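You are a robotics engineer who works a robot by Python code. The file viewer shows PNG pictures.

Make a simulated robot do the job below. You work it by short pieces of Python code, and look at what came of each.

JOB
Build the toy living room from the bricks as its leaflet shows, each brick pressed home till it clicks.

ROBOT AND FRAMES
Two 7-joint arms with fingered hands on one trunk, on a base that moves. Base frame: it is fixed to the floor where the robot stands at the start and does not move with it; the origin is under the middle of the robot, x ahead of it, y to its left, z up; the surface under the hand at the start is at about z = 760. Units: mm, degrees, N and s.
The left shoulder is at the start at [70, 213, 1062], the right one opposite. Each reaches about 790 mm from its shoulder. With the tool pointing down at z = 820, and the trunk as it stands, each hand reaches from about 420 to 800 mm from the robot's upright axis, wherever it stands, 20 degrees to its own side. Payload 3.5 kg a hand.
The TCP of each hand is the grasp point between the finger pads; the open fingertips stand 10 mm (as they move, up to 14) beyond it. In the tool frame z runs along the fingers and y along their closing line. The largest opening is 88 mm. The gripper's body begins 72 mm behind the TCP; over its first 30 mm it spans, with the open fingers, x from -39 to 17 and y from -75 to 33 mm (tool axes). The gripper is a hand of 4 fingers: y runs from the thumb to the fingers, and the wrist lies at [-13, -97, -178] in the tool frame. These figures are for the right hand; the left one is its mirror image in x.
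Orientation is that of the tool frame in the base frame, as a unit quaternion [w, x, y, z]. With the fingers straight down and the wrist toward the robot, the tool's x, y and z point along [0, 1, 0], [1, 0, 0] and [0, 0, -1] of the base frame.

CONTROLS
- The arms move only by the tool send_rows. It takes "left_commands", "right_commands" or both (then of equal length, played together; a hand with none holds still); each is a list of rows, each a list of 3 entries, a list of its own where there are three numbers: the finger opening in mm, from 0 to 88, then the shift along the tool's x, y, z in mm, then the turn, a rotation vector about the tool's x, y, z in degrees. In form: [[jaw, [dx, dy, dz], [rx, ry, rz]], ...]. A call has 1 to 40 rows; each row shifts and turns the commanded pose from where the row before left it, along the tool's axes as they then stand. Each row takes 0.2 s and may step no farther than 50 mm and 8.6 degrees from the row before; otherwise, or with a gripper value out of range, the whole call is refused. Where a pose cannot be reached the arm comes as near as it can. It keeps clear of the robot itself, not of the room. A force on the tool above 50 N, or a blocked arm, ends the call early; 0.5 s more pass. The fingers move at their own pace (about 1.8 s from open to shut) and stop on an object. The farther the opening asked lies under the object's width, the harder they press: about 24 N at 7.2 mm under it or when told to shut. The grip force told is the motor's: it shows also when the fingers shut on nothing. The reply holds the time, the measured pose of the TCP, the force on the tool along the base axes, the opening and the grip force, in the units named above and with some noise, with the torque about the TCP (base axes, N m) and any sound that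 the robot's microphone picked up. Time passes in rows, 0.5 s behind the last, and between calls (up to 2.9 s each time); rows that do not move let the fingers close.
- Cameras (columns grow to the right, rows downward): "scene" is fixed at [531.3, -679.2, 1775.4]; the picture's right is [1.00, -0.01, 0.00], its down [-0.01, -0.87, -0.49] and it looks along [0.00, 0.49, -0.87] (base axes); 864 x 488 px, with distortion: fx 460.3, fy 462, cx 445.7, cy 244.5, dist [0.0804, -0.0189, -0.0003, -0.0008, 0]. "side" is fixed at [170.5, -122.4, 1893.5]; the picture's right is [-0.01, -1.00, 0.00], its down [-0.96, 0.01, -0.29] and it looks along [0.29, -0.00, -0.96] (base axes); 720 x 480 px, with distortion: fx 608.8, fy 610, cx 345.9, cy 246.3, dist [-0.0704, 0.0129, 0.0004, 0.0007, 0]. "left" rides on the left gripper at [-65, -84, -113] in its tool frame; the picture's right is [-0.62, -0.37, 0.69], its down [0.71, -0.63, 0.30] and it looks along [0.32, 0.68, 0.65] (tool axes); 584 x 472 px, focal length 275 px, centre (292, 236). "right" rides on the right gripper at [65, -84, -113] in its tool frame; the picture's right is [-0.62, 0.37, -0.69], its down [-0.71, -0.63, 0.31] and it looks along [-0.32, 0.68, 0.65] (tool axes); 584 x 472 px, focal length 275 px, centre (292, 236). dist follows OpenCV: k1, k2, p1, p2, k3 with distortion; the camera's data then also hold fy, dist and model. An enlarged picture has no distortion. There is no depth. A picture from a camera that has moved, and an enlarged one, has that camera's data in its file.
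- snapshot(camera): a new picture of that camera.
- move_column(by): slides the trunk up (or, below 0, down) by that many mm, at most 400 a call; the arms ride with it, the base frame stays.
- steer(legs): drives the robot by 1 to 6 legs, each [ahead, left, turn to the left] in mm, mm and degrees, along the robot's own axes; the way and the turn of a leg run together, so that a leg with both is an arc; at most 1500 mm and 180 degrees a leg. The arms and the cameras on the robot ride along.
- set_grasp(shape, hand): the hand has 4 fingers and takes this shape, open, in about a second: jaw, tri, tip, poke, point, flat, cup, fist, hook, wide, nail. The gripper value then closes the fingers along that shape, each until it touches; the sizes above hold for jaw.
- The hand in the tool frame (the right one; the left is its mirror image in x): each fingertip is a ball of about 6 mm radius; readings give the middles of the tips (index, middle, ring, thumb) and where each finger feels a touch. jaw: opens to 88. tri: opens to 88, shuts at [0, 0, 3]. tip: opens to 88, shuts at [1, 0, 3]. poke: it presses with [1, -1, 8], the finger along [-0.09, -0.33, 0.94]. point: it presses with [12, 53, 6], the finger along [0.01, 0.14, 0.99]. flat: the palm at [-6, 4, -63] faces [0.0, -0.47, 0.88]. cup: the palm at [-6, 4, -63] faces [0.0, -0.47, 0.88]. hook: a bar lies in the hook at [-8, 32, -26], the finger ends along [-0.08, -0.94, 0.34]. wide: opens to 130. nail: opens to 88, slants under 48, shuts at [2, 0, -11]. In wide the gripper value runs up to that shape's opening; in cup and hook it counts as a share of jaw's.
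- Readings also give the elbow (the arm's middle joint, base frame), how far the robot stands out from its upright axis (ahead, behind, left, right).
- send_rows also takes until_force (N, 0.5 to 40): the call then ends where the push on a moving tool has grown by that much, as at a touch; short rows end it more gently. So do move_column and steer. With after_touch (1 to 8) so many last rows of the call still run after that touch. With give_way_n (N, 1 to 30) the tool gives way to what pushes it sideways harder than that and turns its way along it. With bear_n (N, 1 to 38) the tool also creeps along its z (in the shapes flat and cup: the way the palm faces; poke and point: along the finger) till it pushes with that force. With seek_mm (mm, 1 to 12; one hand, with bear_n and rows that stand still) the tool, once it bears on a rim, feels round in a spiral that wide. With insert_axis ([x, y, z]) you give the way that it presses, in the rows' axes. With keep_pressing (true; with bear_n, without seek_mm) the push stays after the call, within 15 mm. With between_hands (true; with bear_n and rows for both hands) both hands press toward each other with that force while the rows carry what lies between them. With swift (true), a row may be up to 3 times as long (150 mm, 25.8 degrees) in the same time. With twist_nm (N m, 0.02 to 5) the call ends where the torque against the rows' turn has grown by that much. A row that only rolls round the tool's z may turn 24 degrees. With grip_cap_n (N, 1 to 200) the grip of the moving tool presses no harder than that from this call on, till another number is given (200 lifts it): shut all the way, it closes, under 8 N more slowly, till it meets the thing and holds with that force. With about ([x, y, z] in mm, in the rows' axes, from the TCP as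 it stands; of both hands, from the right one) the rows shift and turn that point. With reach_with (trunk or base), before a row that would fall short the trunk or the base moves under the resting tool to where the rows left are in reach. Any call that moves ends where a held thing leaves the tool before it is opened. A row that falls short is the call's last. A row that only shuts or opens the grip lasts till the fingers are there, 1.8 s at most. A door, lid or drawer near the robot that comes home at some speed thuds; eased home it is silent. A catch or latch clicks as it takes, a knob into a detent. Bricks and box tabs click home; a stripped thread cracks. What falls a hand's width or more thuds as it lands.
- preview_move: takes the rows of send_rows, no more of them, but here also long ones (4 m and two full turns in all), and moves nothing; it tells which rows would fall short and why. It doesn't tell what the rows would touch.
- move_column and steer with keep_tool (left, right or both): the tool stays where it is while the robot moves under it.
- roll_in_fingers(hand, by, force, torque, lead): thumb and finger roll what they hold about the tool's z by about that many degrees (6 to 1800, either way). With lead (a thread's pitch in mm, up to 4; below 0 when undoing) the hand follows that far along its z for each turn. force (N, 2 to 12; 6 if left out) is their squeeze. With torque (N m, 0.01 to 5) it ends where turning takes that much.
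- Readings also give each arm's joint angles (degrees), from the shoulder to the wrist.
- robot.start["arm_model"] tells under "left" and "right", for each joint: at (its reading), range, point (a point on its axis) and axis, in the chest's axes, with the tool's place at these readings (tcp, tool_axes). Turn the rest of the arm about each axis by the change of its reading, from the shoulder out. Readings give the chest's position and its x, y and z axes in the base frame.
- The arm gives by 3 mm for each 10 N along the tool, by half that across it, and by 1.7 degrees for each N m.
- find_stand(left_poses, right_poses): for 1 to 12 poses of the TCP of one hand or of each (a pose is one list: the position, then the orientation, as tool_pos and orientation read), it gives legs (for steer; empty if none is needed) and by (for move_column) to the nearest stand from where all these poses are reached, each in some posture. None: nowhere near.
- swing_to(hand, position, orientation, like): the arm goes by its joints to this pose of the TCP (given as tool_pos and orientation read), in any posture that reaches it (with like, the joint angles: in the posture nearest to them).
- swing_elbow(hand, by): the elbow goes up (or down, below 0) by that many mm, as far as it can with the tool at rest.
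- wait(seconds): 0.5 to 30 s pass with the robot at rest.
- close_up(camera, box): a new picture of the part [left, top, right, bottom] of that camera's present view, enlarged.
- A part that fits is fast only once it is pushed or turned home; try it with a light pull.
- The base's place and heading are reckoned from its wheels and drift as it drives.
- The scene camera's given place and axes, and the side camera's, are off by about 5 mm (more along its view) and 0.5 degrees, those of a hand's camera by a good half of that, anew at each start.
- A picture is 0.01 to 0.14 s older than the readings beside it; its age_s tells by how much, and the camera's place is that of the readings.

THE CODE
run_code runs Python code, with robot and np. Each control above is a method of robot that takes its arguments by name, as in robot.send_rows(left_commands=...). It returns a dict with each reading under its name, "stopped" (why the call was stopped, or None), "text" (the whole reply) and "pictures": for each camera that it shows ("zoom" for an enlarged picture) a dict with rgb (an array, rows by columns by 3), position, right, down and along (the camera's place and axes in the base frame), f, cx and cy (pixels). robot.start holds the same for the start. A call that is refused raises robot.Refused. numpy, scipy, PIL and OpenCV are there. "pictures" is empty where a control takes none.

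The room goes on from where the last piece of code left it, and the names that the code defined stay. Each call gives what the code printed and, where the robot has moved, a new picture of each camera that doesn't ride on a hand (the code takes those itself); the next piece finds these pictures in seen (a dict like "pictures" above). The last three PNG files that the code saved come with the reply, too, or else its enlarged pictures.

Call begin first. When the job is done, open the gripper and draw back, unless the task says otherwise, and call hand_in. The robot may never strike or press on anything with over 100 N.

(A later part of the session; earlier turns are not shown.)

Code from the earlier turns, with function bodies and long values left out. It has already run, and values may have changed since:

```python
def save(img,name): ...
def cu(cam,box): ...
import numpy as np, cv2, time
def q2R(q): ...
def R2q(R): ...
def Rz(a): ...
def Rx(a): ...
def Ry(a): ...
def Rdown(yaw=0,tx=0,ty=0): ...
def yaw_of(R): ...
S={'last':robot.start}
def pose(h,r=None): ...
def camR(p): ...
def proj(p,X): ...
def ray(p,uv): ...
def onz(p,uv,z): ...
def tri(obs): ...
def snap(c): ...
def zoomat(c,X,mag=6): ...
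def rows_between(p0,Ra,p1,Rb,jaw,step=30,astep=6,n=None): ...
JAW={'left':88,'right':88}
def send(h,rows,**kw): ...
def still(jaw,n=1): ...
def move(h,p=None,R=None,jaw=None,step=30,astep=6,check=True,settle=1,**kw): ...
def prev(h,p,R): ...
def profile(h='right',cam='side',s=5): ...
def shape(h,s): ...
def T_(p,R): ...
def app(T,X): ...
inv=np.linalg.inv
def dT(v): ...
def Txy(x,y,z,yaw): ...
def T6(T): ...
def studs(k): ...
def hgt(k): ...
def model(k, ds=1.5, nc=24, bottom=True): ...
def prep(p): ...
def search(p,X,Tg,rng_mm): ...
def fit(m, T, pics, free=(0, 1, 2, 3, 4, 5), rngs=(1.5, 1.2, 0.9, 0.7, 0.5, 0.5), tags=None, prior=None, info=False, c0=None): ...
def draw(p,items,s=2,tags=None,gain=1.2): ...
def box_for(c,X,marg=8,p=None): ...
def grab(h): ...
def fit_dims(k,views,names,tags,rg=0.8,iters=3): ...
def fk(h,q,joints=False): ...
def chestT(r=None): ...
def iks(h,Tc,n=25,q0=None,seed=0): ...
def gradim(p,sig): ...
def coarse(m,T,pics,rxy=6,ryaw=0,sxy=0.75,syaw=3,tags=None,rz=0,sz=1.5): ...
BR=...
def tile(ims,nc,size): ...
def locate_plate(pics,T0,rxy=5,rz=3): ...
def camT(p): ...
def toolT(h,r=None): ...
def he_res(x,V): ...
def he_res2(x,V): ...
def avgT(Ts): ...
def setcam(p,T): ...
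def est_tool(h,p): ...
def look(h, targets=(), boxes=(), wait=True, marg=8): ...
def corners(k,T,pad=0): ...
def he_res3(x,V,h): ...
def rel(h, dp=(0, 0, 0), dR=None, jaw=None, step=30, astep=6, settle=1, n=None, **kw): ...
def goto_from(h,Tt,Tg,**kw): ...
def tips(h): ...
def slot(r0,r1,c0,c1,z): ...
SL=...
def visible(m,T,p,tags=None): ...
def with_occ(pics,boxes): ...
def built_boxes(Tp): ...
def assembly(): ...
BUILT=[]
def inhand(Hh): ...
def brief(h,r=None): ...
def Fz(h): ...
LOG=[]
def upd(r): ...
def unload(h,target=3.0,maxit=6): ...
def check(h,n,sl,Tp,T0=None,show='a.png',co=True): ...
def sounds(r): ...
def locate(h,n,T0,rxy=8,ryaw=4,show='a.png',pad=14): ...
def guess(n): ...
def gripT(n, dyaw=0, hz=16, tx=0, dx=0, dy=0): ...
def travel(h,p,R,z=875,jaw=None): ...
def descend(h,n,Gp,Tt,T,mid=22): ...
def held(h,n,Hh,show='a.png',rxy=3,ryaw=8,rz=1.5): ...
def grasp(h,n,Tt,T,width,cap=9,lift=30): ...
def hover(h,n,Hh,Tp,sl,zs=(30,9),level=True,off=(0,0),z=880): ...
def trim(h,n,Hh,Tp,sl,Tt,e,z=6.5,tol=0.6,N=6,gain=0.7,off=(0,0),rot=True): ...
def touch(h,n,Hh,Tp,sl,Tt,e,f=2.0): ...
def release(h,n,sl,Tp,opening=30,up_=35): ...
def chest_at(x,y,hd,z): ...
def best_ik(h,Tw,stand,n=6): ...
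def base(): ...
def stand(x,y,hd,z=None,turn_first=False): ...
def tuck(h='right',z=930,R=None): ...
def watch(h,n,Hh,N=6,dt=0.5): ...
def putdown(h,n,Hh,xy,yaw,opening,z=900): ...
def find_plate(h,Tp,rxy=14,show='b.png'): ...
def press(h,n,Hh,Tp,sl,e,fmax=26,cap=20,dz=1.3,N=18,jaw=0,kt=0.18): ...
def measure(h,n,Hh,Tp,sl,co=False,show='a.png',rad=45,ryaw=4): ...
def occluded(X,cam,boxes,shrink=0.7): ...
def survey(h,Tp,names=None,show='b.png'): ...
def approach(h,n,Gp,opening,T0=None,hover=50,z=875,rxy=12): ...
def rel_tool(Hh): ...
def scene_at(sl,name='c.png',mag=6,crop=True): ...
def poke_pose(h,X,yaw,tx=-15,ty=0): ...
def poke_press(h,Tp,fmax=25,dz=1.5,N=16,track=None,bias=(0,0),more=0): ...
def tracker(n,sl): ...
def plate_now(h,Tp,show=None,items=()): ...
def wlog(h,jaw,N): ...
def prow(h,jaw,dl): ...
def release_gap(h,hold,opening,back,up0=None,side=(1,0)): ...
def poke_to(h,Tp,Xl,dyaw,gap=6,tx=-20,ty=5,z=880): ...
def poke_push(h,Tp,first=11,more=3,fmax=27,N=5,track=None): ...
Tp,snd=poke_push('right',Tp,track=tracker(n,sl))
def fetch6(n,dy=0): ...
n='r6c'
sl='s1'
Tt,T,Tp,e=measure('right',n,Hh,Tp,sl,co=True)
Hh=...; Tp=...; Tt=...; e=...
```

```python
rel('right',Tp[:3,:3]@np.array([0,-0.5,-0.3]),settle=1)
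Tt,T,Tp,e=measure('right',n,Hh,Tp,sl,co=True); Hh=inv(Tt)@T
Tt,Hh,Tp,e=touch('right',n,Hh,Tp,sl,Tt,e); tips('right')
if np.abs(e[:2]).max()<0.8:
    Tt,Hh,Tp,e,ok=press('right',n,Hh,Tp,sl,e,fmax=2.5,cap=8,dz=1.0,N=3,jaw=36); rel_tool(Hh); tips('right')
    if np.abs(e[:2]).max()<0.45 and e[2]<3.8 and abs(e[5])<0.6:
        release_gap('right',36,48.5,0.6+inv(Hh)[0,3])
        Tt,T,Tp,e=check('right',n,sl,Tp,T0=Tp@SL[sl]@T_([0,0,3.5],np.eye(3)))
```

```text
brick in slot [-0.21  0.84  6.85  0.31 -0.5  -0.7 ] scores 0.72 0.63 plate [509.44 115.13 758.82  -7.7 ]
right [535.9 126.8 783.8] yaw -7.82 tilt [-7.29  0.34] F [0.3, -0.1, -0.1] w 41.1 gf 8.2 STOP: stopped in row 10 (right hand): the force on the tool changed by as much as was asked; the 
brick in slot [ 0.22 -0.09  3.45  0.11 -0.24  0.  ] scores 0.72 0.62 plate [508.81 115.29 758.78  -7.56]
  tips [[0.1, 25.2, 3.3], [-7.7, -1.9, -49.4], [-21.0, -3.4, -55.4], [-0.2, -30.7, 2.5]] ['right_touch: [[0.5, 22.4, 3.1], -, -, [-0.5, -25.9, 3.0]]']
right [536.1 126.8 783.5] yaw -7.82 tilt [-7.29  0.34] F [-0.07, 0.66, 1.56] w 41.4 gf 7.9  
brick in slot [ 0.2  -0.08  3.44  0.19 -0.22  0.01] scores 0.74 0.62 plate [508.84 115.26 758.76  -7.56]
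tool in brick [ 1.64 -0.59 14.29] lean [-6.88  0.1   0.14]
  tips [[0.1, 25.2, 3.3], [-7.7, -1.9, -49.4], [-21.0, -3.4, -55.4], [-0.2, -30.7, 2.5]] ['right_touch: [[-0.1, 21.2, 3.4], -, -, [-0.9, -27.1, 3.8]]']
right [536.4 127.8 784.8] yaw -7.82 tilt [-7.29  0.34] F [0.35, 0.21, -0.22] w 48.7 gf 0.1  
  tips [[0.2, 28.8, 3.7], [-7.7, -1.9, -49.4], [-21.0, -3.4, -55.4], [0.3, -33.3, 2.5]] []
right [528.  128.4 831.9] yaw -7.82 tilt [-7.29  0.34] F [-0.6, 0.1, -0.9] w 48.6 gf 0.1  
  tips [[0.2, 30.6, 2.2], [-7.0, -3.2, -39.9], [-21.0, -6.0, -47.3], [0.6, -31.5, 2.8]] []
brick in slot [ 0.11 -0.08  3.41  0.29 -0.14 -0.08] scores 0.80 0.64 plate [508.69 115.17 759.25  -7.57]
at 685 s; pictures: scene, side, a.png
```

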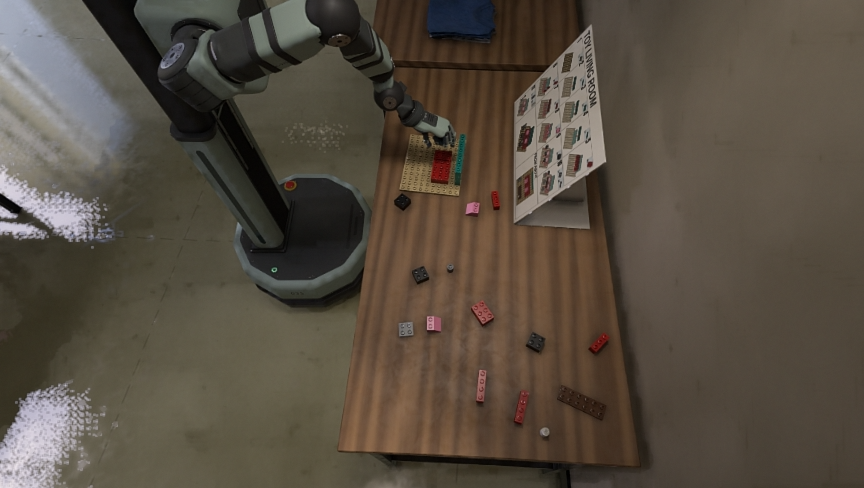

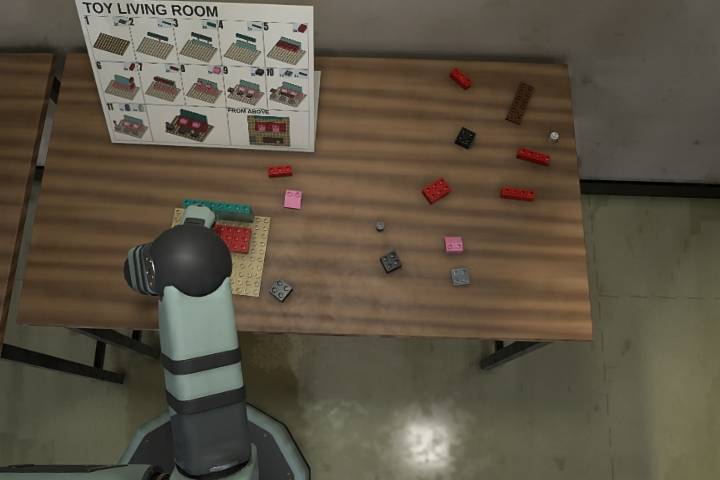

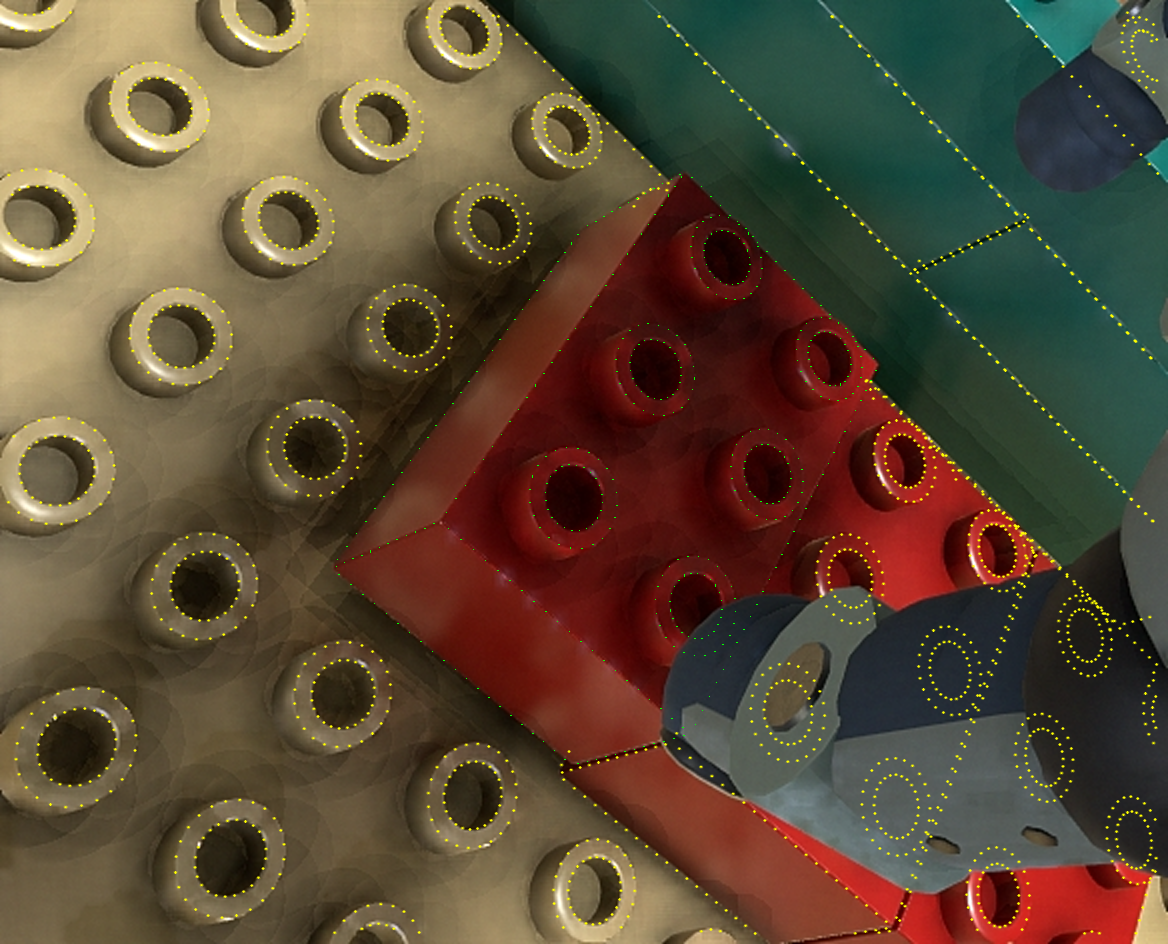

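```python
def poke_home(n,sl,at=(0,0),top=None,dyaw=0,first=11,fmax=27,z=850):
    global Tp
    if (n,sl) not in BUILT: BUILT.append((n,sl))
    if S['last']['right_shape']!='poke':
        rel('right',[-10,0,25]); shape('right','poke'); JAW['right']=0; upd(robot.wait(seconds=1))
    top=hgt(BR[n][0])+4+3.3 if top is None else top
    Tp=poke_to('right',Tp,app(SL[sl],[at[0],at[1],top]),dyaw,gap=3,z=z)
    Tp,snd=poke_push('right',Tp,first=first,fmax=fmax,track=tracker(n,sl)); print(snd)
    return snd==[['heard: click']]
ok=poke_home(n,sl)
if ok:
    rel('right',[-10,0,30])
    def fetch6(n,dy=0):
        shape('right','tip'); send('right',still(60,5))
        Gp=gripT(n,dy,16.5,tx=-8.5,dy=-0.6)
        Tt,T=approach('right',n,Gp,60,z=885,rxy=8)
        Tt,T=descend('right',n,Gp,Tt,T)
        Hh=grasp('right',n,Tt,T,48,cap=8); rel_tool(Hh); return Hh
    n='r6d'; sl='s0'
    Hh=fetch6(n)
    Tt,Hh,Tp,e=hover('right',n,Hh,Tp,sl,zs=(55,28,10),off=(-5,4.5),z=890); rel_tool(Hh); print(S['last']['right_joint angles'])
    Tt,Hh,Tp,e=trim('right',n,Hh,Tp,sl,Tt,e,gain=0.6,N=9,z=7,off=(-0.2,0.2))
```

```text
plate [508.94 114.95 759.02  -7.54] 0.85 index tip in plate [23.45 13.72 50.93]
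plate [509.11 114.32 759.47  -7.44] 0.85 index tip in plate [25.05 16.78 40.89]
plate [509.09 114.31 759.49  -7.52] 0.85 index tip in plate [25.14 16.53 41.32]
plate [509.08 115.45 758.61  -7.5 ] 0.86 index tip in plate [23.46 15.92 41.76]
right [532.4 127.6 797.5] yaw -7.55 tilt [-19.93   4.91] F [1.0, 0.2, 0.9] w 0.0 gf 0.1 STOP: stopped in row 11 (right hand): the force on the tool changed by as much as was asked; the 
  tips [[2.0, 1.2, 3.0], [-7.6, -2.7, -40.1], [-21.5, -6.2, -45.8], [5.4, -2.9, -34.6]] ['right_touch: [[1.0, 0.0, 6.0], -, -, -]']
right [533.2 126.6 794.7] yaw -7.46 tilt [-20.59   5.1 ] F [-0.39, -0.06, 14.27] w 0.0 gf 0.1  
  tips [[2.7, -1.1, 1.3], [-7.6, -2.7, -40.1], [-21.5, -6.2, -45.8], [5.4, -2.9, -34.6]] ['right_touch: [[2.5, 0.4, 3.5], -, -, -]']
right [533.2 126.  793.2] yaw -7.44 tilt [-20.76   4.94] F [-1.12, -0.57, 19.39] w 0.0 gf 0.0  
  tips [[2.7, -1.1, 1.3], [-7.6, -2.7, -40.1], [-21.5, -6.2, -45.8], [5.4, -2.9, -34.6]] ['right_touch: [[0.8, 1.8, 4.8], -, -, -]']
  ** t=702.3 ['heard: click']
right [530.6 127.2 791.3] yaw -7.36 tilt [-20.66   5.  ] F [-4.57, -0.17, 22.28] w 0.0 gf 0.0  ['heard: click']
  tips [[1.2, 1.0, 2.1], [-7.6, -2.7, -40.1], [-21.5, -6.2, -45.8], [5.4, -2.9, -34.6]] ['right_touch: [[1.8, 2.9, 5.8], -, -, -]']
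right [533.2 125.2 830.1] yaw -7.45 tilt [-19.76   4.88] F [-0.1, -0.1, 0.1] w 0.0 gf 0.1  
plate [513.06 114.87 759.84  -8.67] 0.83 index tip in plate [18.57 16.27 70.03]
       s1 [ 0.42 -0.08 -0.29 -0.04 -0.03  0.04] 0.82
[['heard: click']]
r6d at [ 621.06 -319.11  759.32    0.      0.    -58.65] scores 0.50 0.82
offset from survey [ -3.39 -10.36] joints [99.8, 27.2, 6.5, 49.5, 30.3, -4.0, 13.0]
r6d at [ 621.87 -319.29  759.02    0.      0.    -58.68] scores 0.44 0.75
right [ 620.6 -318.5  776.3] yaw -58.48 tilt [-8.13  0.09] F [1.0, -0.1, 0.4] w 64.1 gf 0.1  
r6d at [ 620.45 -319.27  760.03    0.      0.    -58.68] scores 0.41 0.72
grip error (brick frame) [-0.25  0.83 -0.27]
right [ 620.5 -318.6  776.7] yaw -58.48 tilt [-8.13  0.09] F [0.02, -0.07, 0.05] w 42.4 gf 8.1  
  tips [[0.1, 27.3, 2.4], [-8.3, -1.8, -48.8], [-20.9, -5.9, -54.2], [0.3, -28.1, 3.5]] ['right_touch: [[0.1, 24.0, 3.3], -, -, [0.5, -24.1, 2.9]]']
held [ 620.38 -319.56  760.83   -0.12   -1.89  -58.27] score 0.69 tool in brick [-0.6   1.04 15.59]
right [ 620.7 -316.9  805.9] yaw -58.48 tilt [-8.24  0.06] F [0.0, -0.4, -0.3] w 42.4 gf 8.1  
held [ 620.43 -319.43  789.14   -0.13   -2.09  -58.43] score 0.68 tool in brick [-0.83  1.12 15.9 ]
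tool in brick [-0.83  1.12 15.9 ] lean [-6.04  0.17  0.12]
brick in slot [-4.54  4.8  55.39  0.31  0.07 -0.76] scores 0.75 0.63 plate [513.49 114.04 760.    -8.58]
right [539.9 164.6 809.3] yaw -8.53 tilt [-6.    0.12] F [-0.4, -0.2, 0.1] w 42.1 gf 8.2  
brick in slot [-4.02  4.75 26.59  0.15  0.37  0.1 ] scores 0.72 0.61 plate [513.26 113.82 760.    -8.64]
right [539.2 163.4 793.2] yaw -8.43 tilt [-6.44 -0.26] F [-0.2, -0.4, -0.6] w 42.1 gf 8.0  
brick in slot [-5.4   4.4  10.55 -0.38  0.06 -0.06] scores 0.71 0.58 plate [513.35 113.48 760.17  -8.61]
tool in brick [-1.03  0.78 15.61] lean [-6.54  0.09 -0.2 ]
[110.5, -9.9, 28.0, 98.1, 40.7, 27.5, 24.7]
brick in slot [-1.95  1.62  8.78 -0.34  0.04 -0.05] scores 0.70 0.59 plate [513.62 114.5  759.18  -8.64]
brick in slot [-1.07  1.6   7.26 -0.35 -0.03 -0.02] scores 0.69 0.59 plate [514.13 115.36 759.09  -8.61]
brick in slot [-0.99  0.41  6.56 -0.36 -0.04 -0.04] scores 0.70 0.58 plate [512.83 114.56 759.48  -8.62]
brick in slot [-0.08  0.44  6.99 -0.34  0.02 -0.04] scores 0.71 0.59 plate [513.1  114.06 759.74  -8.69]
at 738 s; pictures: scene, side, a.png
```

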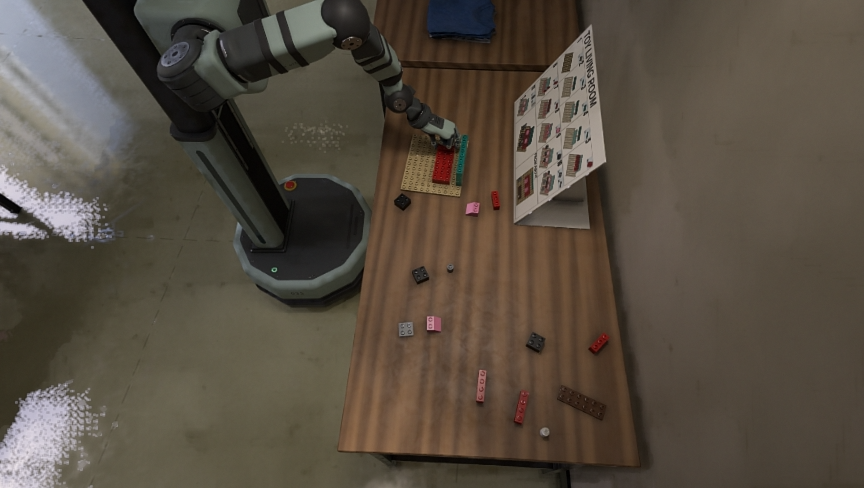

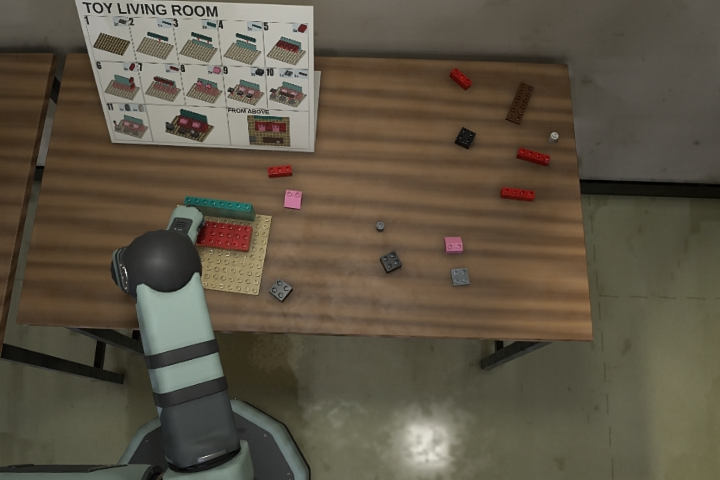

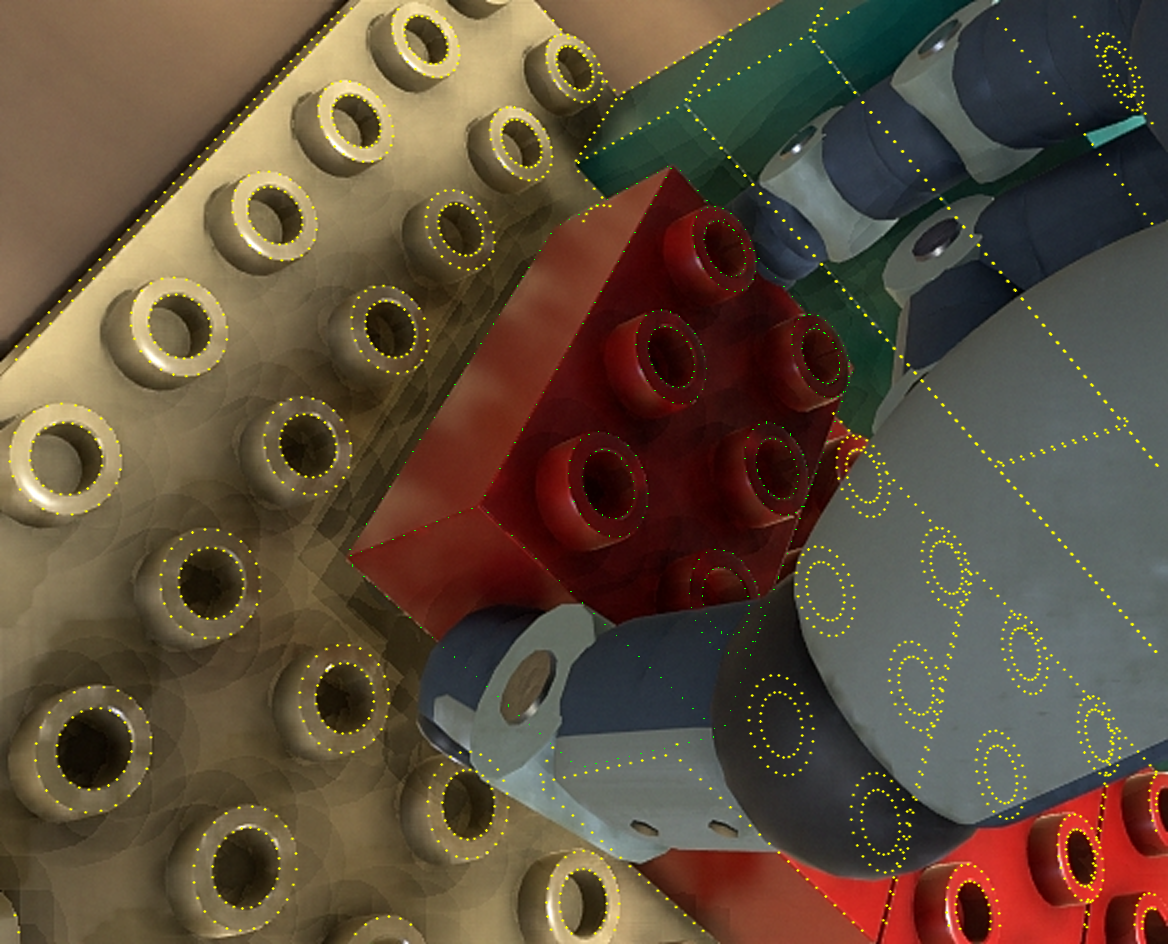

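```python
def centred(e,t=0.45): return np.abs(e[:2]).max()<t and e[2]<3.85 and abs(e[5])<0.8
Tt,Hh,Tp,e=touch('right',n,Hh,Tp,sl,Tt,e); tips('right')
if np.abs(e[:2]).max()<0.8:
    Tt,Hh,Tp,e,ok=press('right',n,Hh,Tp,sl,e,fmax=2.5,cap=8,dz=1.0,N=3,jaw=36); rel_tool(Hh); tips('right')
    if centred(e):
        release_gap('right',36,48.5,max(0.3,0.9+inv(Hh)[0,3]))
        Tt,T,Tp,e=check('right',n,sl,Tp,T0=Tp@SL[sl]@T_([0,0,3.5],np.eye(3)))
        if centred(e): ok=poke_home(n,sl,first=12)
```

```text
right [542.2 159.9 786.3] yaw -8.43 tilt [-6.44 -0.26] F [-0.2, 0.0, 0.6] w 42.4 gf 7.8 STOP: stopped in row 9 (right hand): the force on the tool changed by as much as was asked; the  
brick in slot [-1.71  0.7   4.05 -0.16 -0.08  0.07] scores 0.69 0.58 plate [513.1  113.46 760.12  -8.65]
  tips [[-0.7, 27.9, 3.4], [-8.3, -1.8, -48.8], [-21.4, -2.9, -55.1], [-0.4, -28.9, 2.0]] ['right_touch: [[0.2, 24.4, 2.8], -, -, [-0.3, -23.3, 3.5]]']
at 741 s; pictures: scene, side, a.png
```

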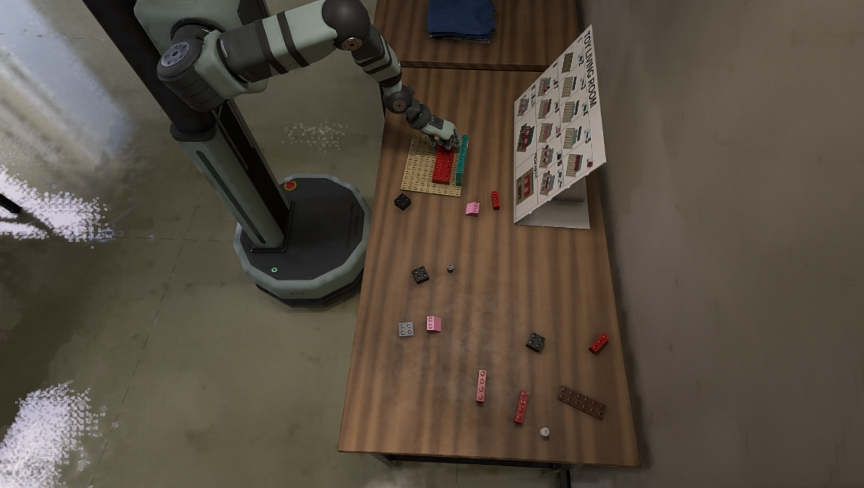

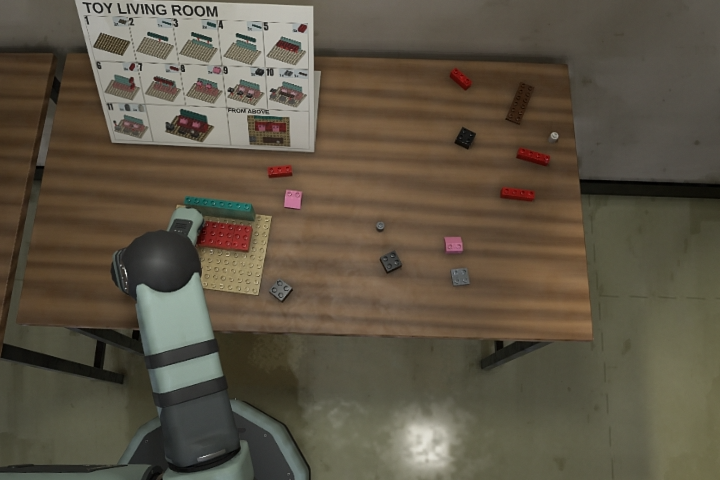

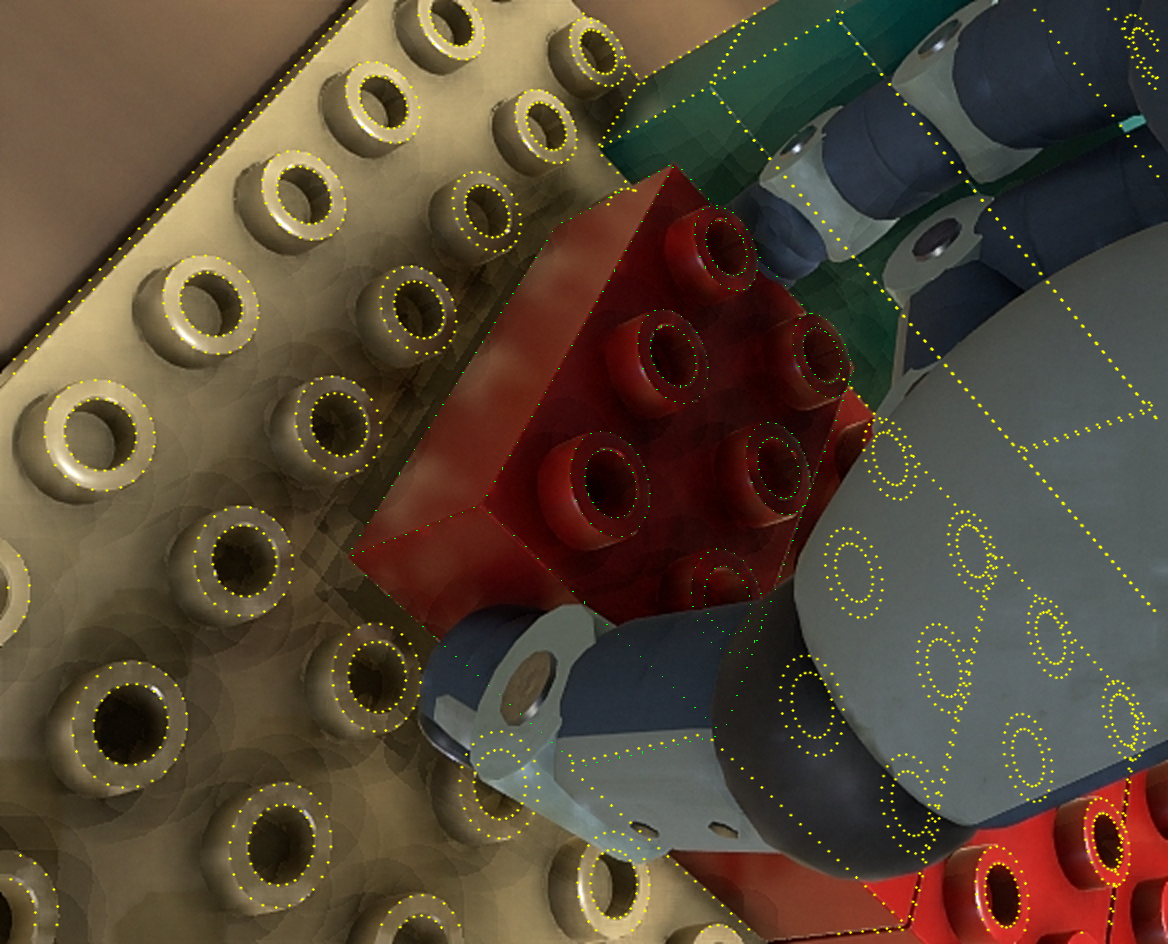

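```python
def reseat(h,n,Hh,Tp,sl,Tt,e,N=4,t=0.45):
    for i in range(N):
        if centred(e,t): break
        rel(h,[0,0,1.2],settle=0)
        rel(h,Tp[:3,:3]@np.array([-e[0]*0.8,-e[1]*0.8,0]),Rz(-e[5]*0.7) if abs(e[5])>0.6 and BR[n][0][2]!='round' else None,settle=1)
        rel(h,[0,0,-4],step=0.4,until_force=2,settle=0); brief(h)
        Tt,T,Tp,e=measure(h,n,Hh,Tp,sl,co=True); Hh=inv(Tt)@T
    return Tt,Hh,Tp,e
Tt,Hh,Tp,e=reseat('right',n,Hh,Tp,sl,Tt,e)
if centred(e):
    Tt,Hh,Tp,e,ok=press('right',n,Hh,Tp,sl,e,fmax=2.5,cap=8,dz=1.0,N=3,jaw=36); rel_tool(Hh); tips('right')
    if centred(e):
        release_gap('right',36,48.5,max(0.3,0.9+inv(Hh)[0,3]))
        Tt,T,Tp,e=check('right',n,sl,Tp,T0=Tp@SL[sl]@T_([0,0,3.5],np.eye(3)))
        if centred(e): ok=poke_home(n,sl,first=12)
```

```text
right [543.8 158.2 785.1] yaw -8.43 tilt [-6.44 -0.26] F [-0.7, 0.5, 0.6] w 42.1 gf 8.5 STOP: stopped in row 10 (right hand): the force on the tool changed by as much as was asked; the 
brick in slot [ 0.22 -0.12  3.32 -0.3  -0.01 -0.01] scores 0.72 0.59 plate [513.57 113.87 759.27  -8.64]
right [544.3 158.6 784.7] yaw -8.43 tilt [-6.44 -0.26] F [-1.44, -0.16, 2.7] w 42.0 gf 7.9  
brick in slot [ 0.16 -0.11  3.33 -0.57  0.09 -0.08] scores 0.71 0.59 plate [513.97 113.98 759.31  -8.66]
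right [544.2 159.9 783.3] yaw -8.44 tilt [-6.52 -0.17] F [-0.56, -0.21, 3.44] w 42.1 gf 8.4  
brick in slot [ 0.2  -0.12  3.3  -0.58 -0.03 -0.04] scores 0.71 0.58 plate [513.4  114.06 758.67  -8.63]
tool in brick [-0.83  1.   14.87] lean [-6.49  0.32 -0.2 ]
  tips [[-0.3, 26.9, 2.5], [-8.3, -1.8, -48.8], [-21.4, -2.9, -55.1], [-0.4, -28.9, 2.0]] ['right_touch: [[-0.1, 23.8, 2.5], -, -, [-0.4, -23.6, 2.2]]']
right [543.9 159.3 783.9] yaw -8.43 tilt [-6.44 -0.26] F [0.06, 0.33, -0.03] w 48.1 gf 0.1  
  tips [[0.5, 30.0, 2.6], [-8.3, -1.8, -48.8], [-21.4, -2.9, -55.1], [0.2, -31.1, 1.9]] []
right [536.1 163.1 831.2] yaw -8.44 tilt [-6.52 -0.17] F [-0.3, 0.1, -0.3] w 48.5 gf 0.0  
  tips [[0.5, 30.0, 2.6], [-8.4, -3.7, -40.1], [-21.0, -6.0, -45.7], [0.2, -31.1, 1.9]] []
brick in slot [ 0.11 -0.1   3.26 -0.56  0.12 -0.08] scores 0.76 0.60 plate [513.16 114.67 758.71  -8.66]
plate [513.63 113.44 760.02  -8.79] 0.88 index tip in plate [23.19 49.41 51.59]
plate [514.51 114.32 759.    -8.75] 0.90 index tip in plate [23.37 47.02 40.15]
plate [513.63 113.44 759.43  -8.73] 0.89 index tip in plate [24.4  47.87 40.79]
right [544.8 155.7 799.5] yaw -9.19 tilt [-19.84   5.35] F [1.1, 0.4, 0.8] w 0.0 gf 0.0 STOP: stopped in row 10 (right hand): the force on the tool changed by as much as was asked; the 
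  tips [[2.4, 0.7, 3.0], [-8.0, -3.4, -38.8], [-20.8, -5.2, -46.0], [5.1, -3.3, -33.7]] ['right_touch: [[-1.4, -1.1, 5.4], -, -, -]']
right [544.9 154.9 792.8] yaw -9.12 tilt [-20.65   5.57] F [-0.39, -0.57, 15.38] w 0.0 gf 0.1  
  tips [[2.6, -0.1, 2.3], [-8.0, -3.4, -38.8], [-20.8, -5.2, -46.0], [5.1, -3.3, -33.7]] ['right_touch: [[1.0, 0.1, 4.3], -, -, -]']
right [544.8 154.9 792.3] yaw -9.12 tilt [-20.9    5.51] F [0.27, -0.17, 18.79] w 0.0 gf 0.0  
  tips [[2.6, -0.1, 2.3], [-8.0, -3.4, -38.8], [-20.8, -5.2, -46.0], [5.1, -3.3, -33.7]] ['right_touch: [[1.0, 1.4, 5.1], -, -, -]']
  ** t=768.5 ['heard: click']
right [545.1 155.6 792.4] yaw -9.07 tilt [-20.9    5.67] F [-1.79, -0.34, 25.74] w 0.0 gf 0.0  ['heard: click']
  tips [[1.9, -1.0, 2.4], [-8.0, -3.4, -38.8], [-20.8, -5.2, -46.0], [5.1, -3.3, -33.7]] ['right_touch: [[1.0, 0.7, 5.5], -, -, -]']
right [545.  155.  829.3] yaw -9.02 tilt [-19.85   5.32] F [0.4, -0.2, 0.7] w 0.0 gf 0.1  
plate [513.58 113.56 759.44  -8.69] 0.87 index tip in plate [25.96 47.99 66.3 ]
       s0 [ 0.37 -0.11 -0.28 -0.09 -0.04  0.04] 0.83
[['heard: click']]
at 770 s; pictures: scene, side, a.png
```

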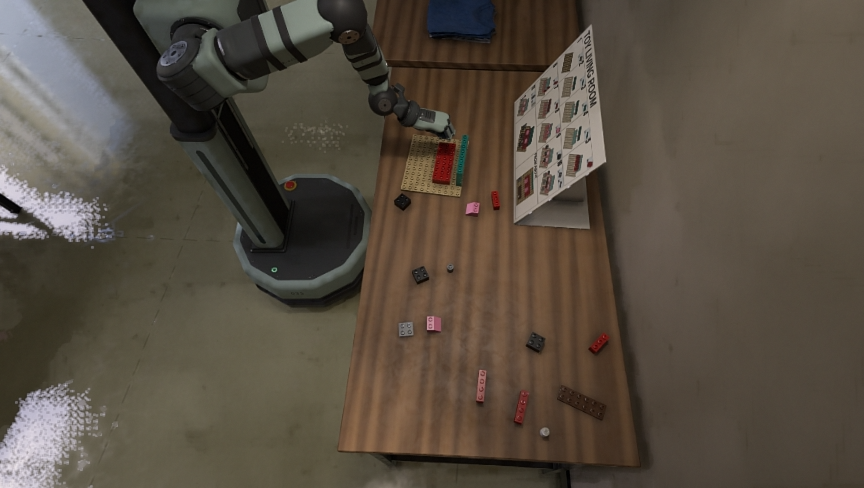

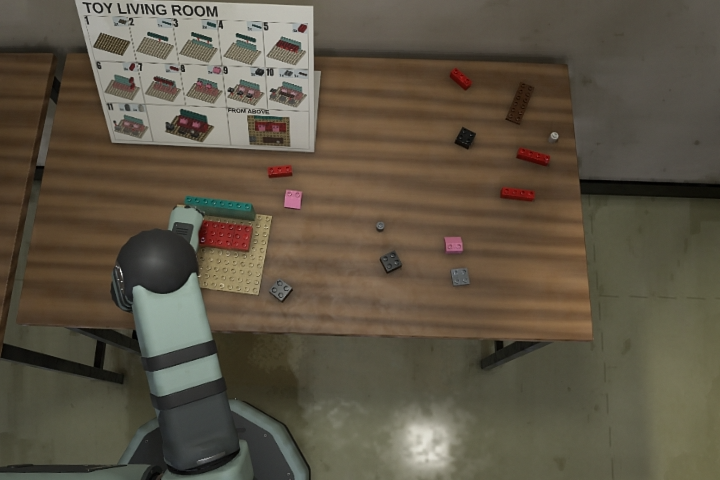

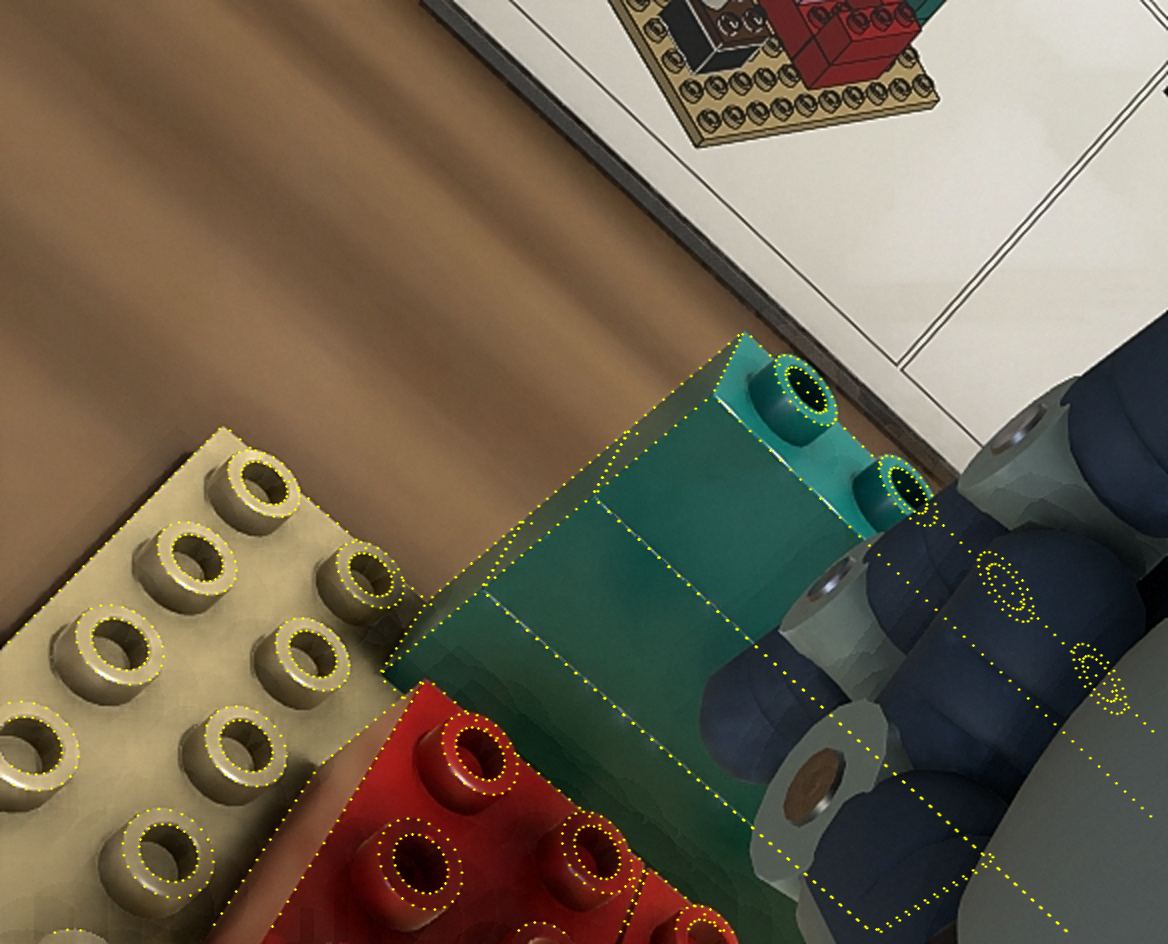

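```python
OFF=np.array([-3.,-10.])
np.set_printoptions(precision=0)
for st in [(40,-400,60,1060),(40,-350,60,1060)]:
  for nm,Gq in [('r3b',gripT('r3b',0,16,tx=-6)),('r4a',gripT('r4a',0,16)),('r4b',gripT('r4b',0,16)),('bp',gripT('bp',0,9)),('kc',gripT('kc',90,16))]:
        Tw=guess(nm)@Gq; o=best_ik('right',Tw,st,4); print(st,nm,round(yaw_of(Tw[:3,:3])),None if o is None else (round(o[0]),o[1]))
np.set_printoptions(precision=2)
rel('right',[-10,0,30]); shape('right','tip'); send('right',still(62,5))
tuck(z=960)
stand(40,-380,60,1060); brief('right'); print(S['last']['right_joint angles'],S['last']['stands out'])
```

```text
(40, -400, 60, 1060) r3b 43 (44, array([ 73.,  83.,  89.,  46.,  32., -20., -96.]))
(40, -400, 60, 1060) r4a -8 (9, array([142.,  33., -60., 135., -15.,  37.,   6.]))
(40, -400, 60, 1060) r4b -18 (28, array([138.,  36., -60., 116., -10.,  22.,  19.]))
(40, -400, 60, 1060) bp 65 (32, array([120.,  84., -14.,  34., -37., -53., -58.]))
(40, -400, 60, 1060) kc 60 (44, array([  74.,  103.,   89.,   88.,   37.,  -13., -100.]))
(40, -350, 60, 1060) r3b 43 (5, array([ 77.,  65., -70.,   7., -58.,  28.,  39.]))
(40, -350, 60, 1060) r4a -8 (12, array([ 54., 130.,  88., 132.,  37.,  36., -27.]))
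(40, -350, 60, 1060) r4b -18 (31, array([138.,  41., -69., 113., -20.,  22.,  13.]))
(40, -350, 60, 1060) bp 65 None
(40, -350, 60, 1060) kc 60 (38, array([  73.,  109.,   87.,   86.,   35.,  -18., -104.]))
base [  41.4 -373.7   60. ] None
chest [41.9, -375.7, 1059.5] None
right [432.8 -40.9 876.7] yaw 59.73 tilt [-0.03 -0.11] F [-0.3, -0.3, 0.0] w 64.7 gf 0.1  
[144.7, 20.6, 27.6, 124.5, 33.3, 12.7, -2.7] [538.0, 265.0, 563.0, 372.0]
at 784 s; pictures: scene, side
```

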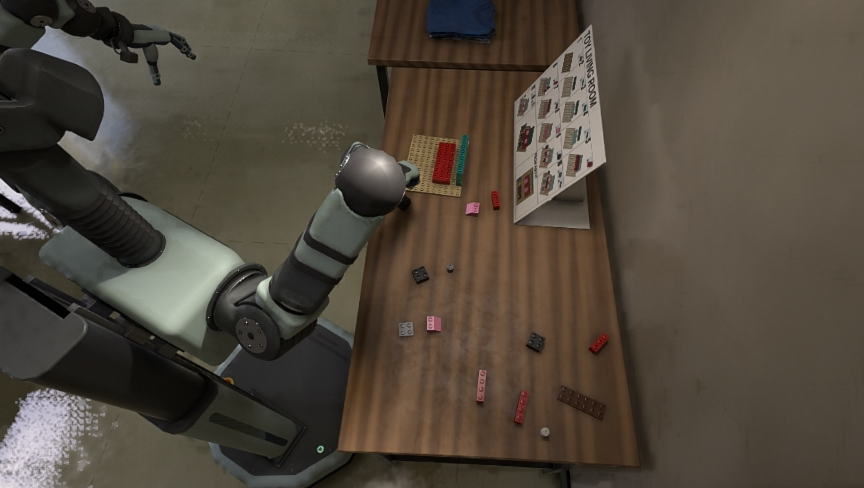

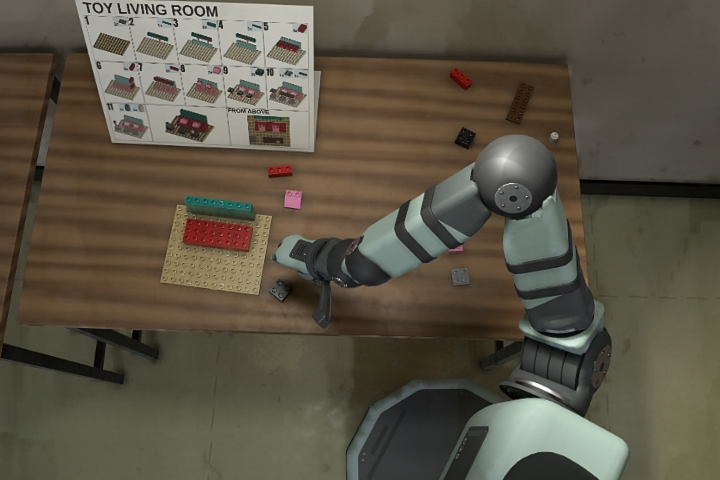

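```python
sd=snap('side'); sc=snap('scene')
print('table back edge',onz(sd,np.array([(568,64),(450,60),(330,57)],float),760))
z=cu('side',[570,160,690,240]); print('skirting', z['f'],z['cx'],z['cy'])
col=z['rgb'][:,300:340].mean((1,2)); g=np.abs(np.gradient(cv2.GaussianBlur(col.reshape(-1,1),(0,0),1.5).ravel())); idx=[i for i in range(3,len(g)-3) if g[i]==g[max(0,i-8):i+8].max() and g[i]>1]
for i in idx: print(i,col[i-5].round(),col[min(i+5,len(col)-1)].round(),onz(z,np.array([320.,i]),0))
z2=cu('scene',[560,330,700,488]); save(np.hstack([cv2.resize(z['rgb'],(720,488)),z2['rgb']]),'a.png')
```

```text
table back edge [[ 922.79 -616.63  760.  ]
 [ 933.33 -358.76  760.  ]
 [ 943.81  -98.98  760.  ]]
skirting 3483.5 -1293.5 511.5
4 62.0 70.0 [ 1048.5  -1094.41     0.  ]
130 42.0 3.0 [  967.65 -1082.32     0.  ]
150 5.0 12.0 [  954.99 -1080.43     0.  ]
217 10.0 35.0 [  912.9  -1074.14     0.  ]
229 36.0 48.0 [  905.41 -1073.02     0.  ]
Traceback (most recent call last):
  File "code74", line 7, in <module>
    z2=cu('scene',[560,330,700,488]); save(np.hstack([cv2.resize(z['rgb'],(720,488)),z2['rgb']]),'a.png')
                                           ~~~~~~~~~^^^^^^^^^^^^^^^^^^^^^^^^^^^^^^^^^^^^^^^^^^^^
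ValueError: all the input array dimensions except for the concatenation axis must match exactly, but along dimension 0, the array at index 0 has size 488 and the array at index 1 has size 486
at 784 s; pictures: 1954_zoom.png, 1955_zoom.png
```

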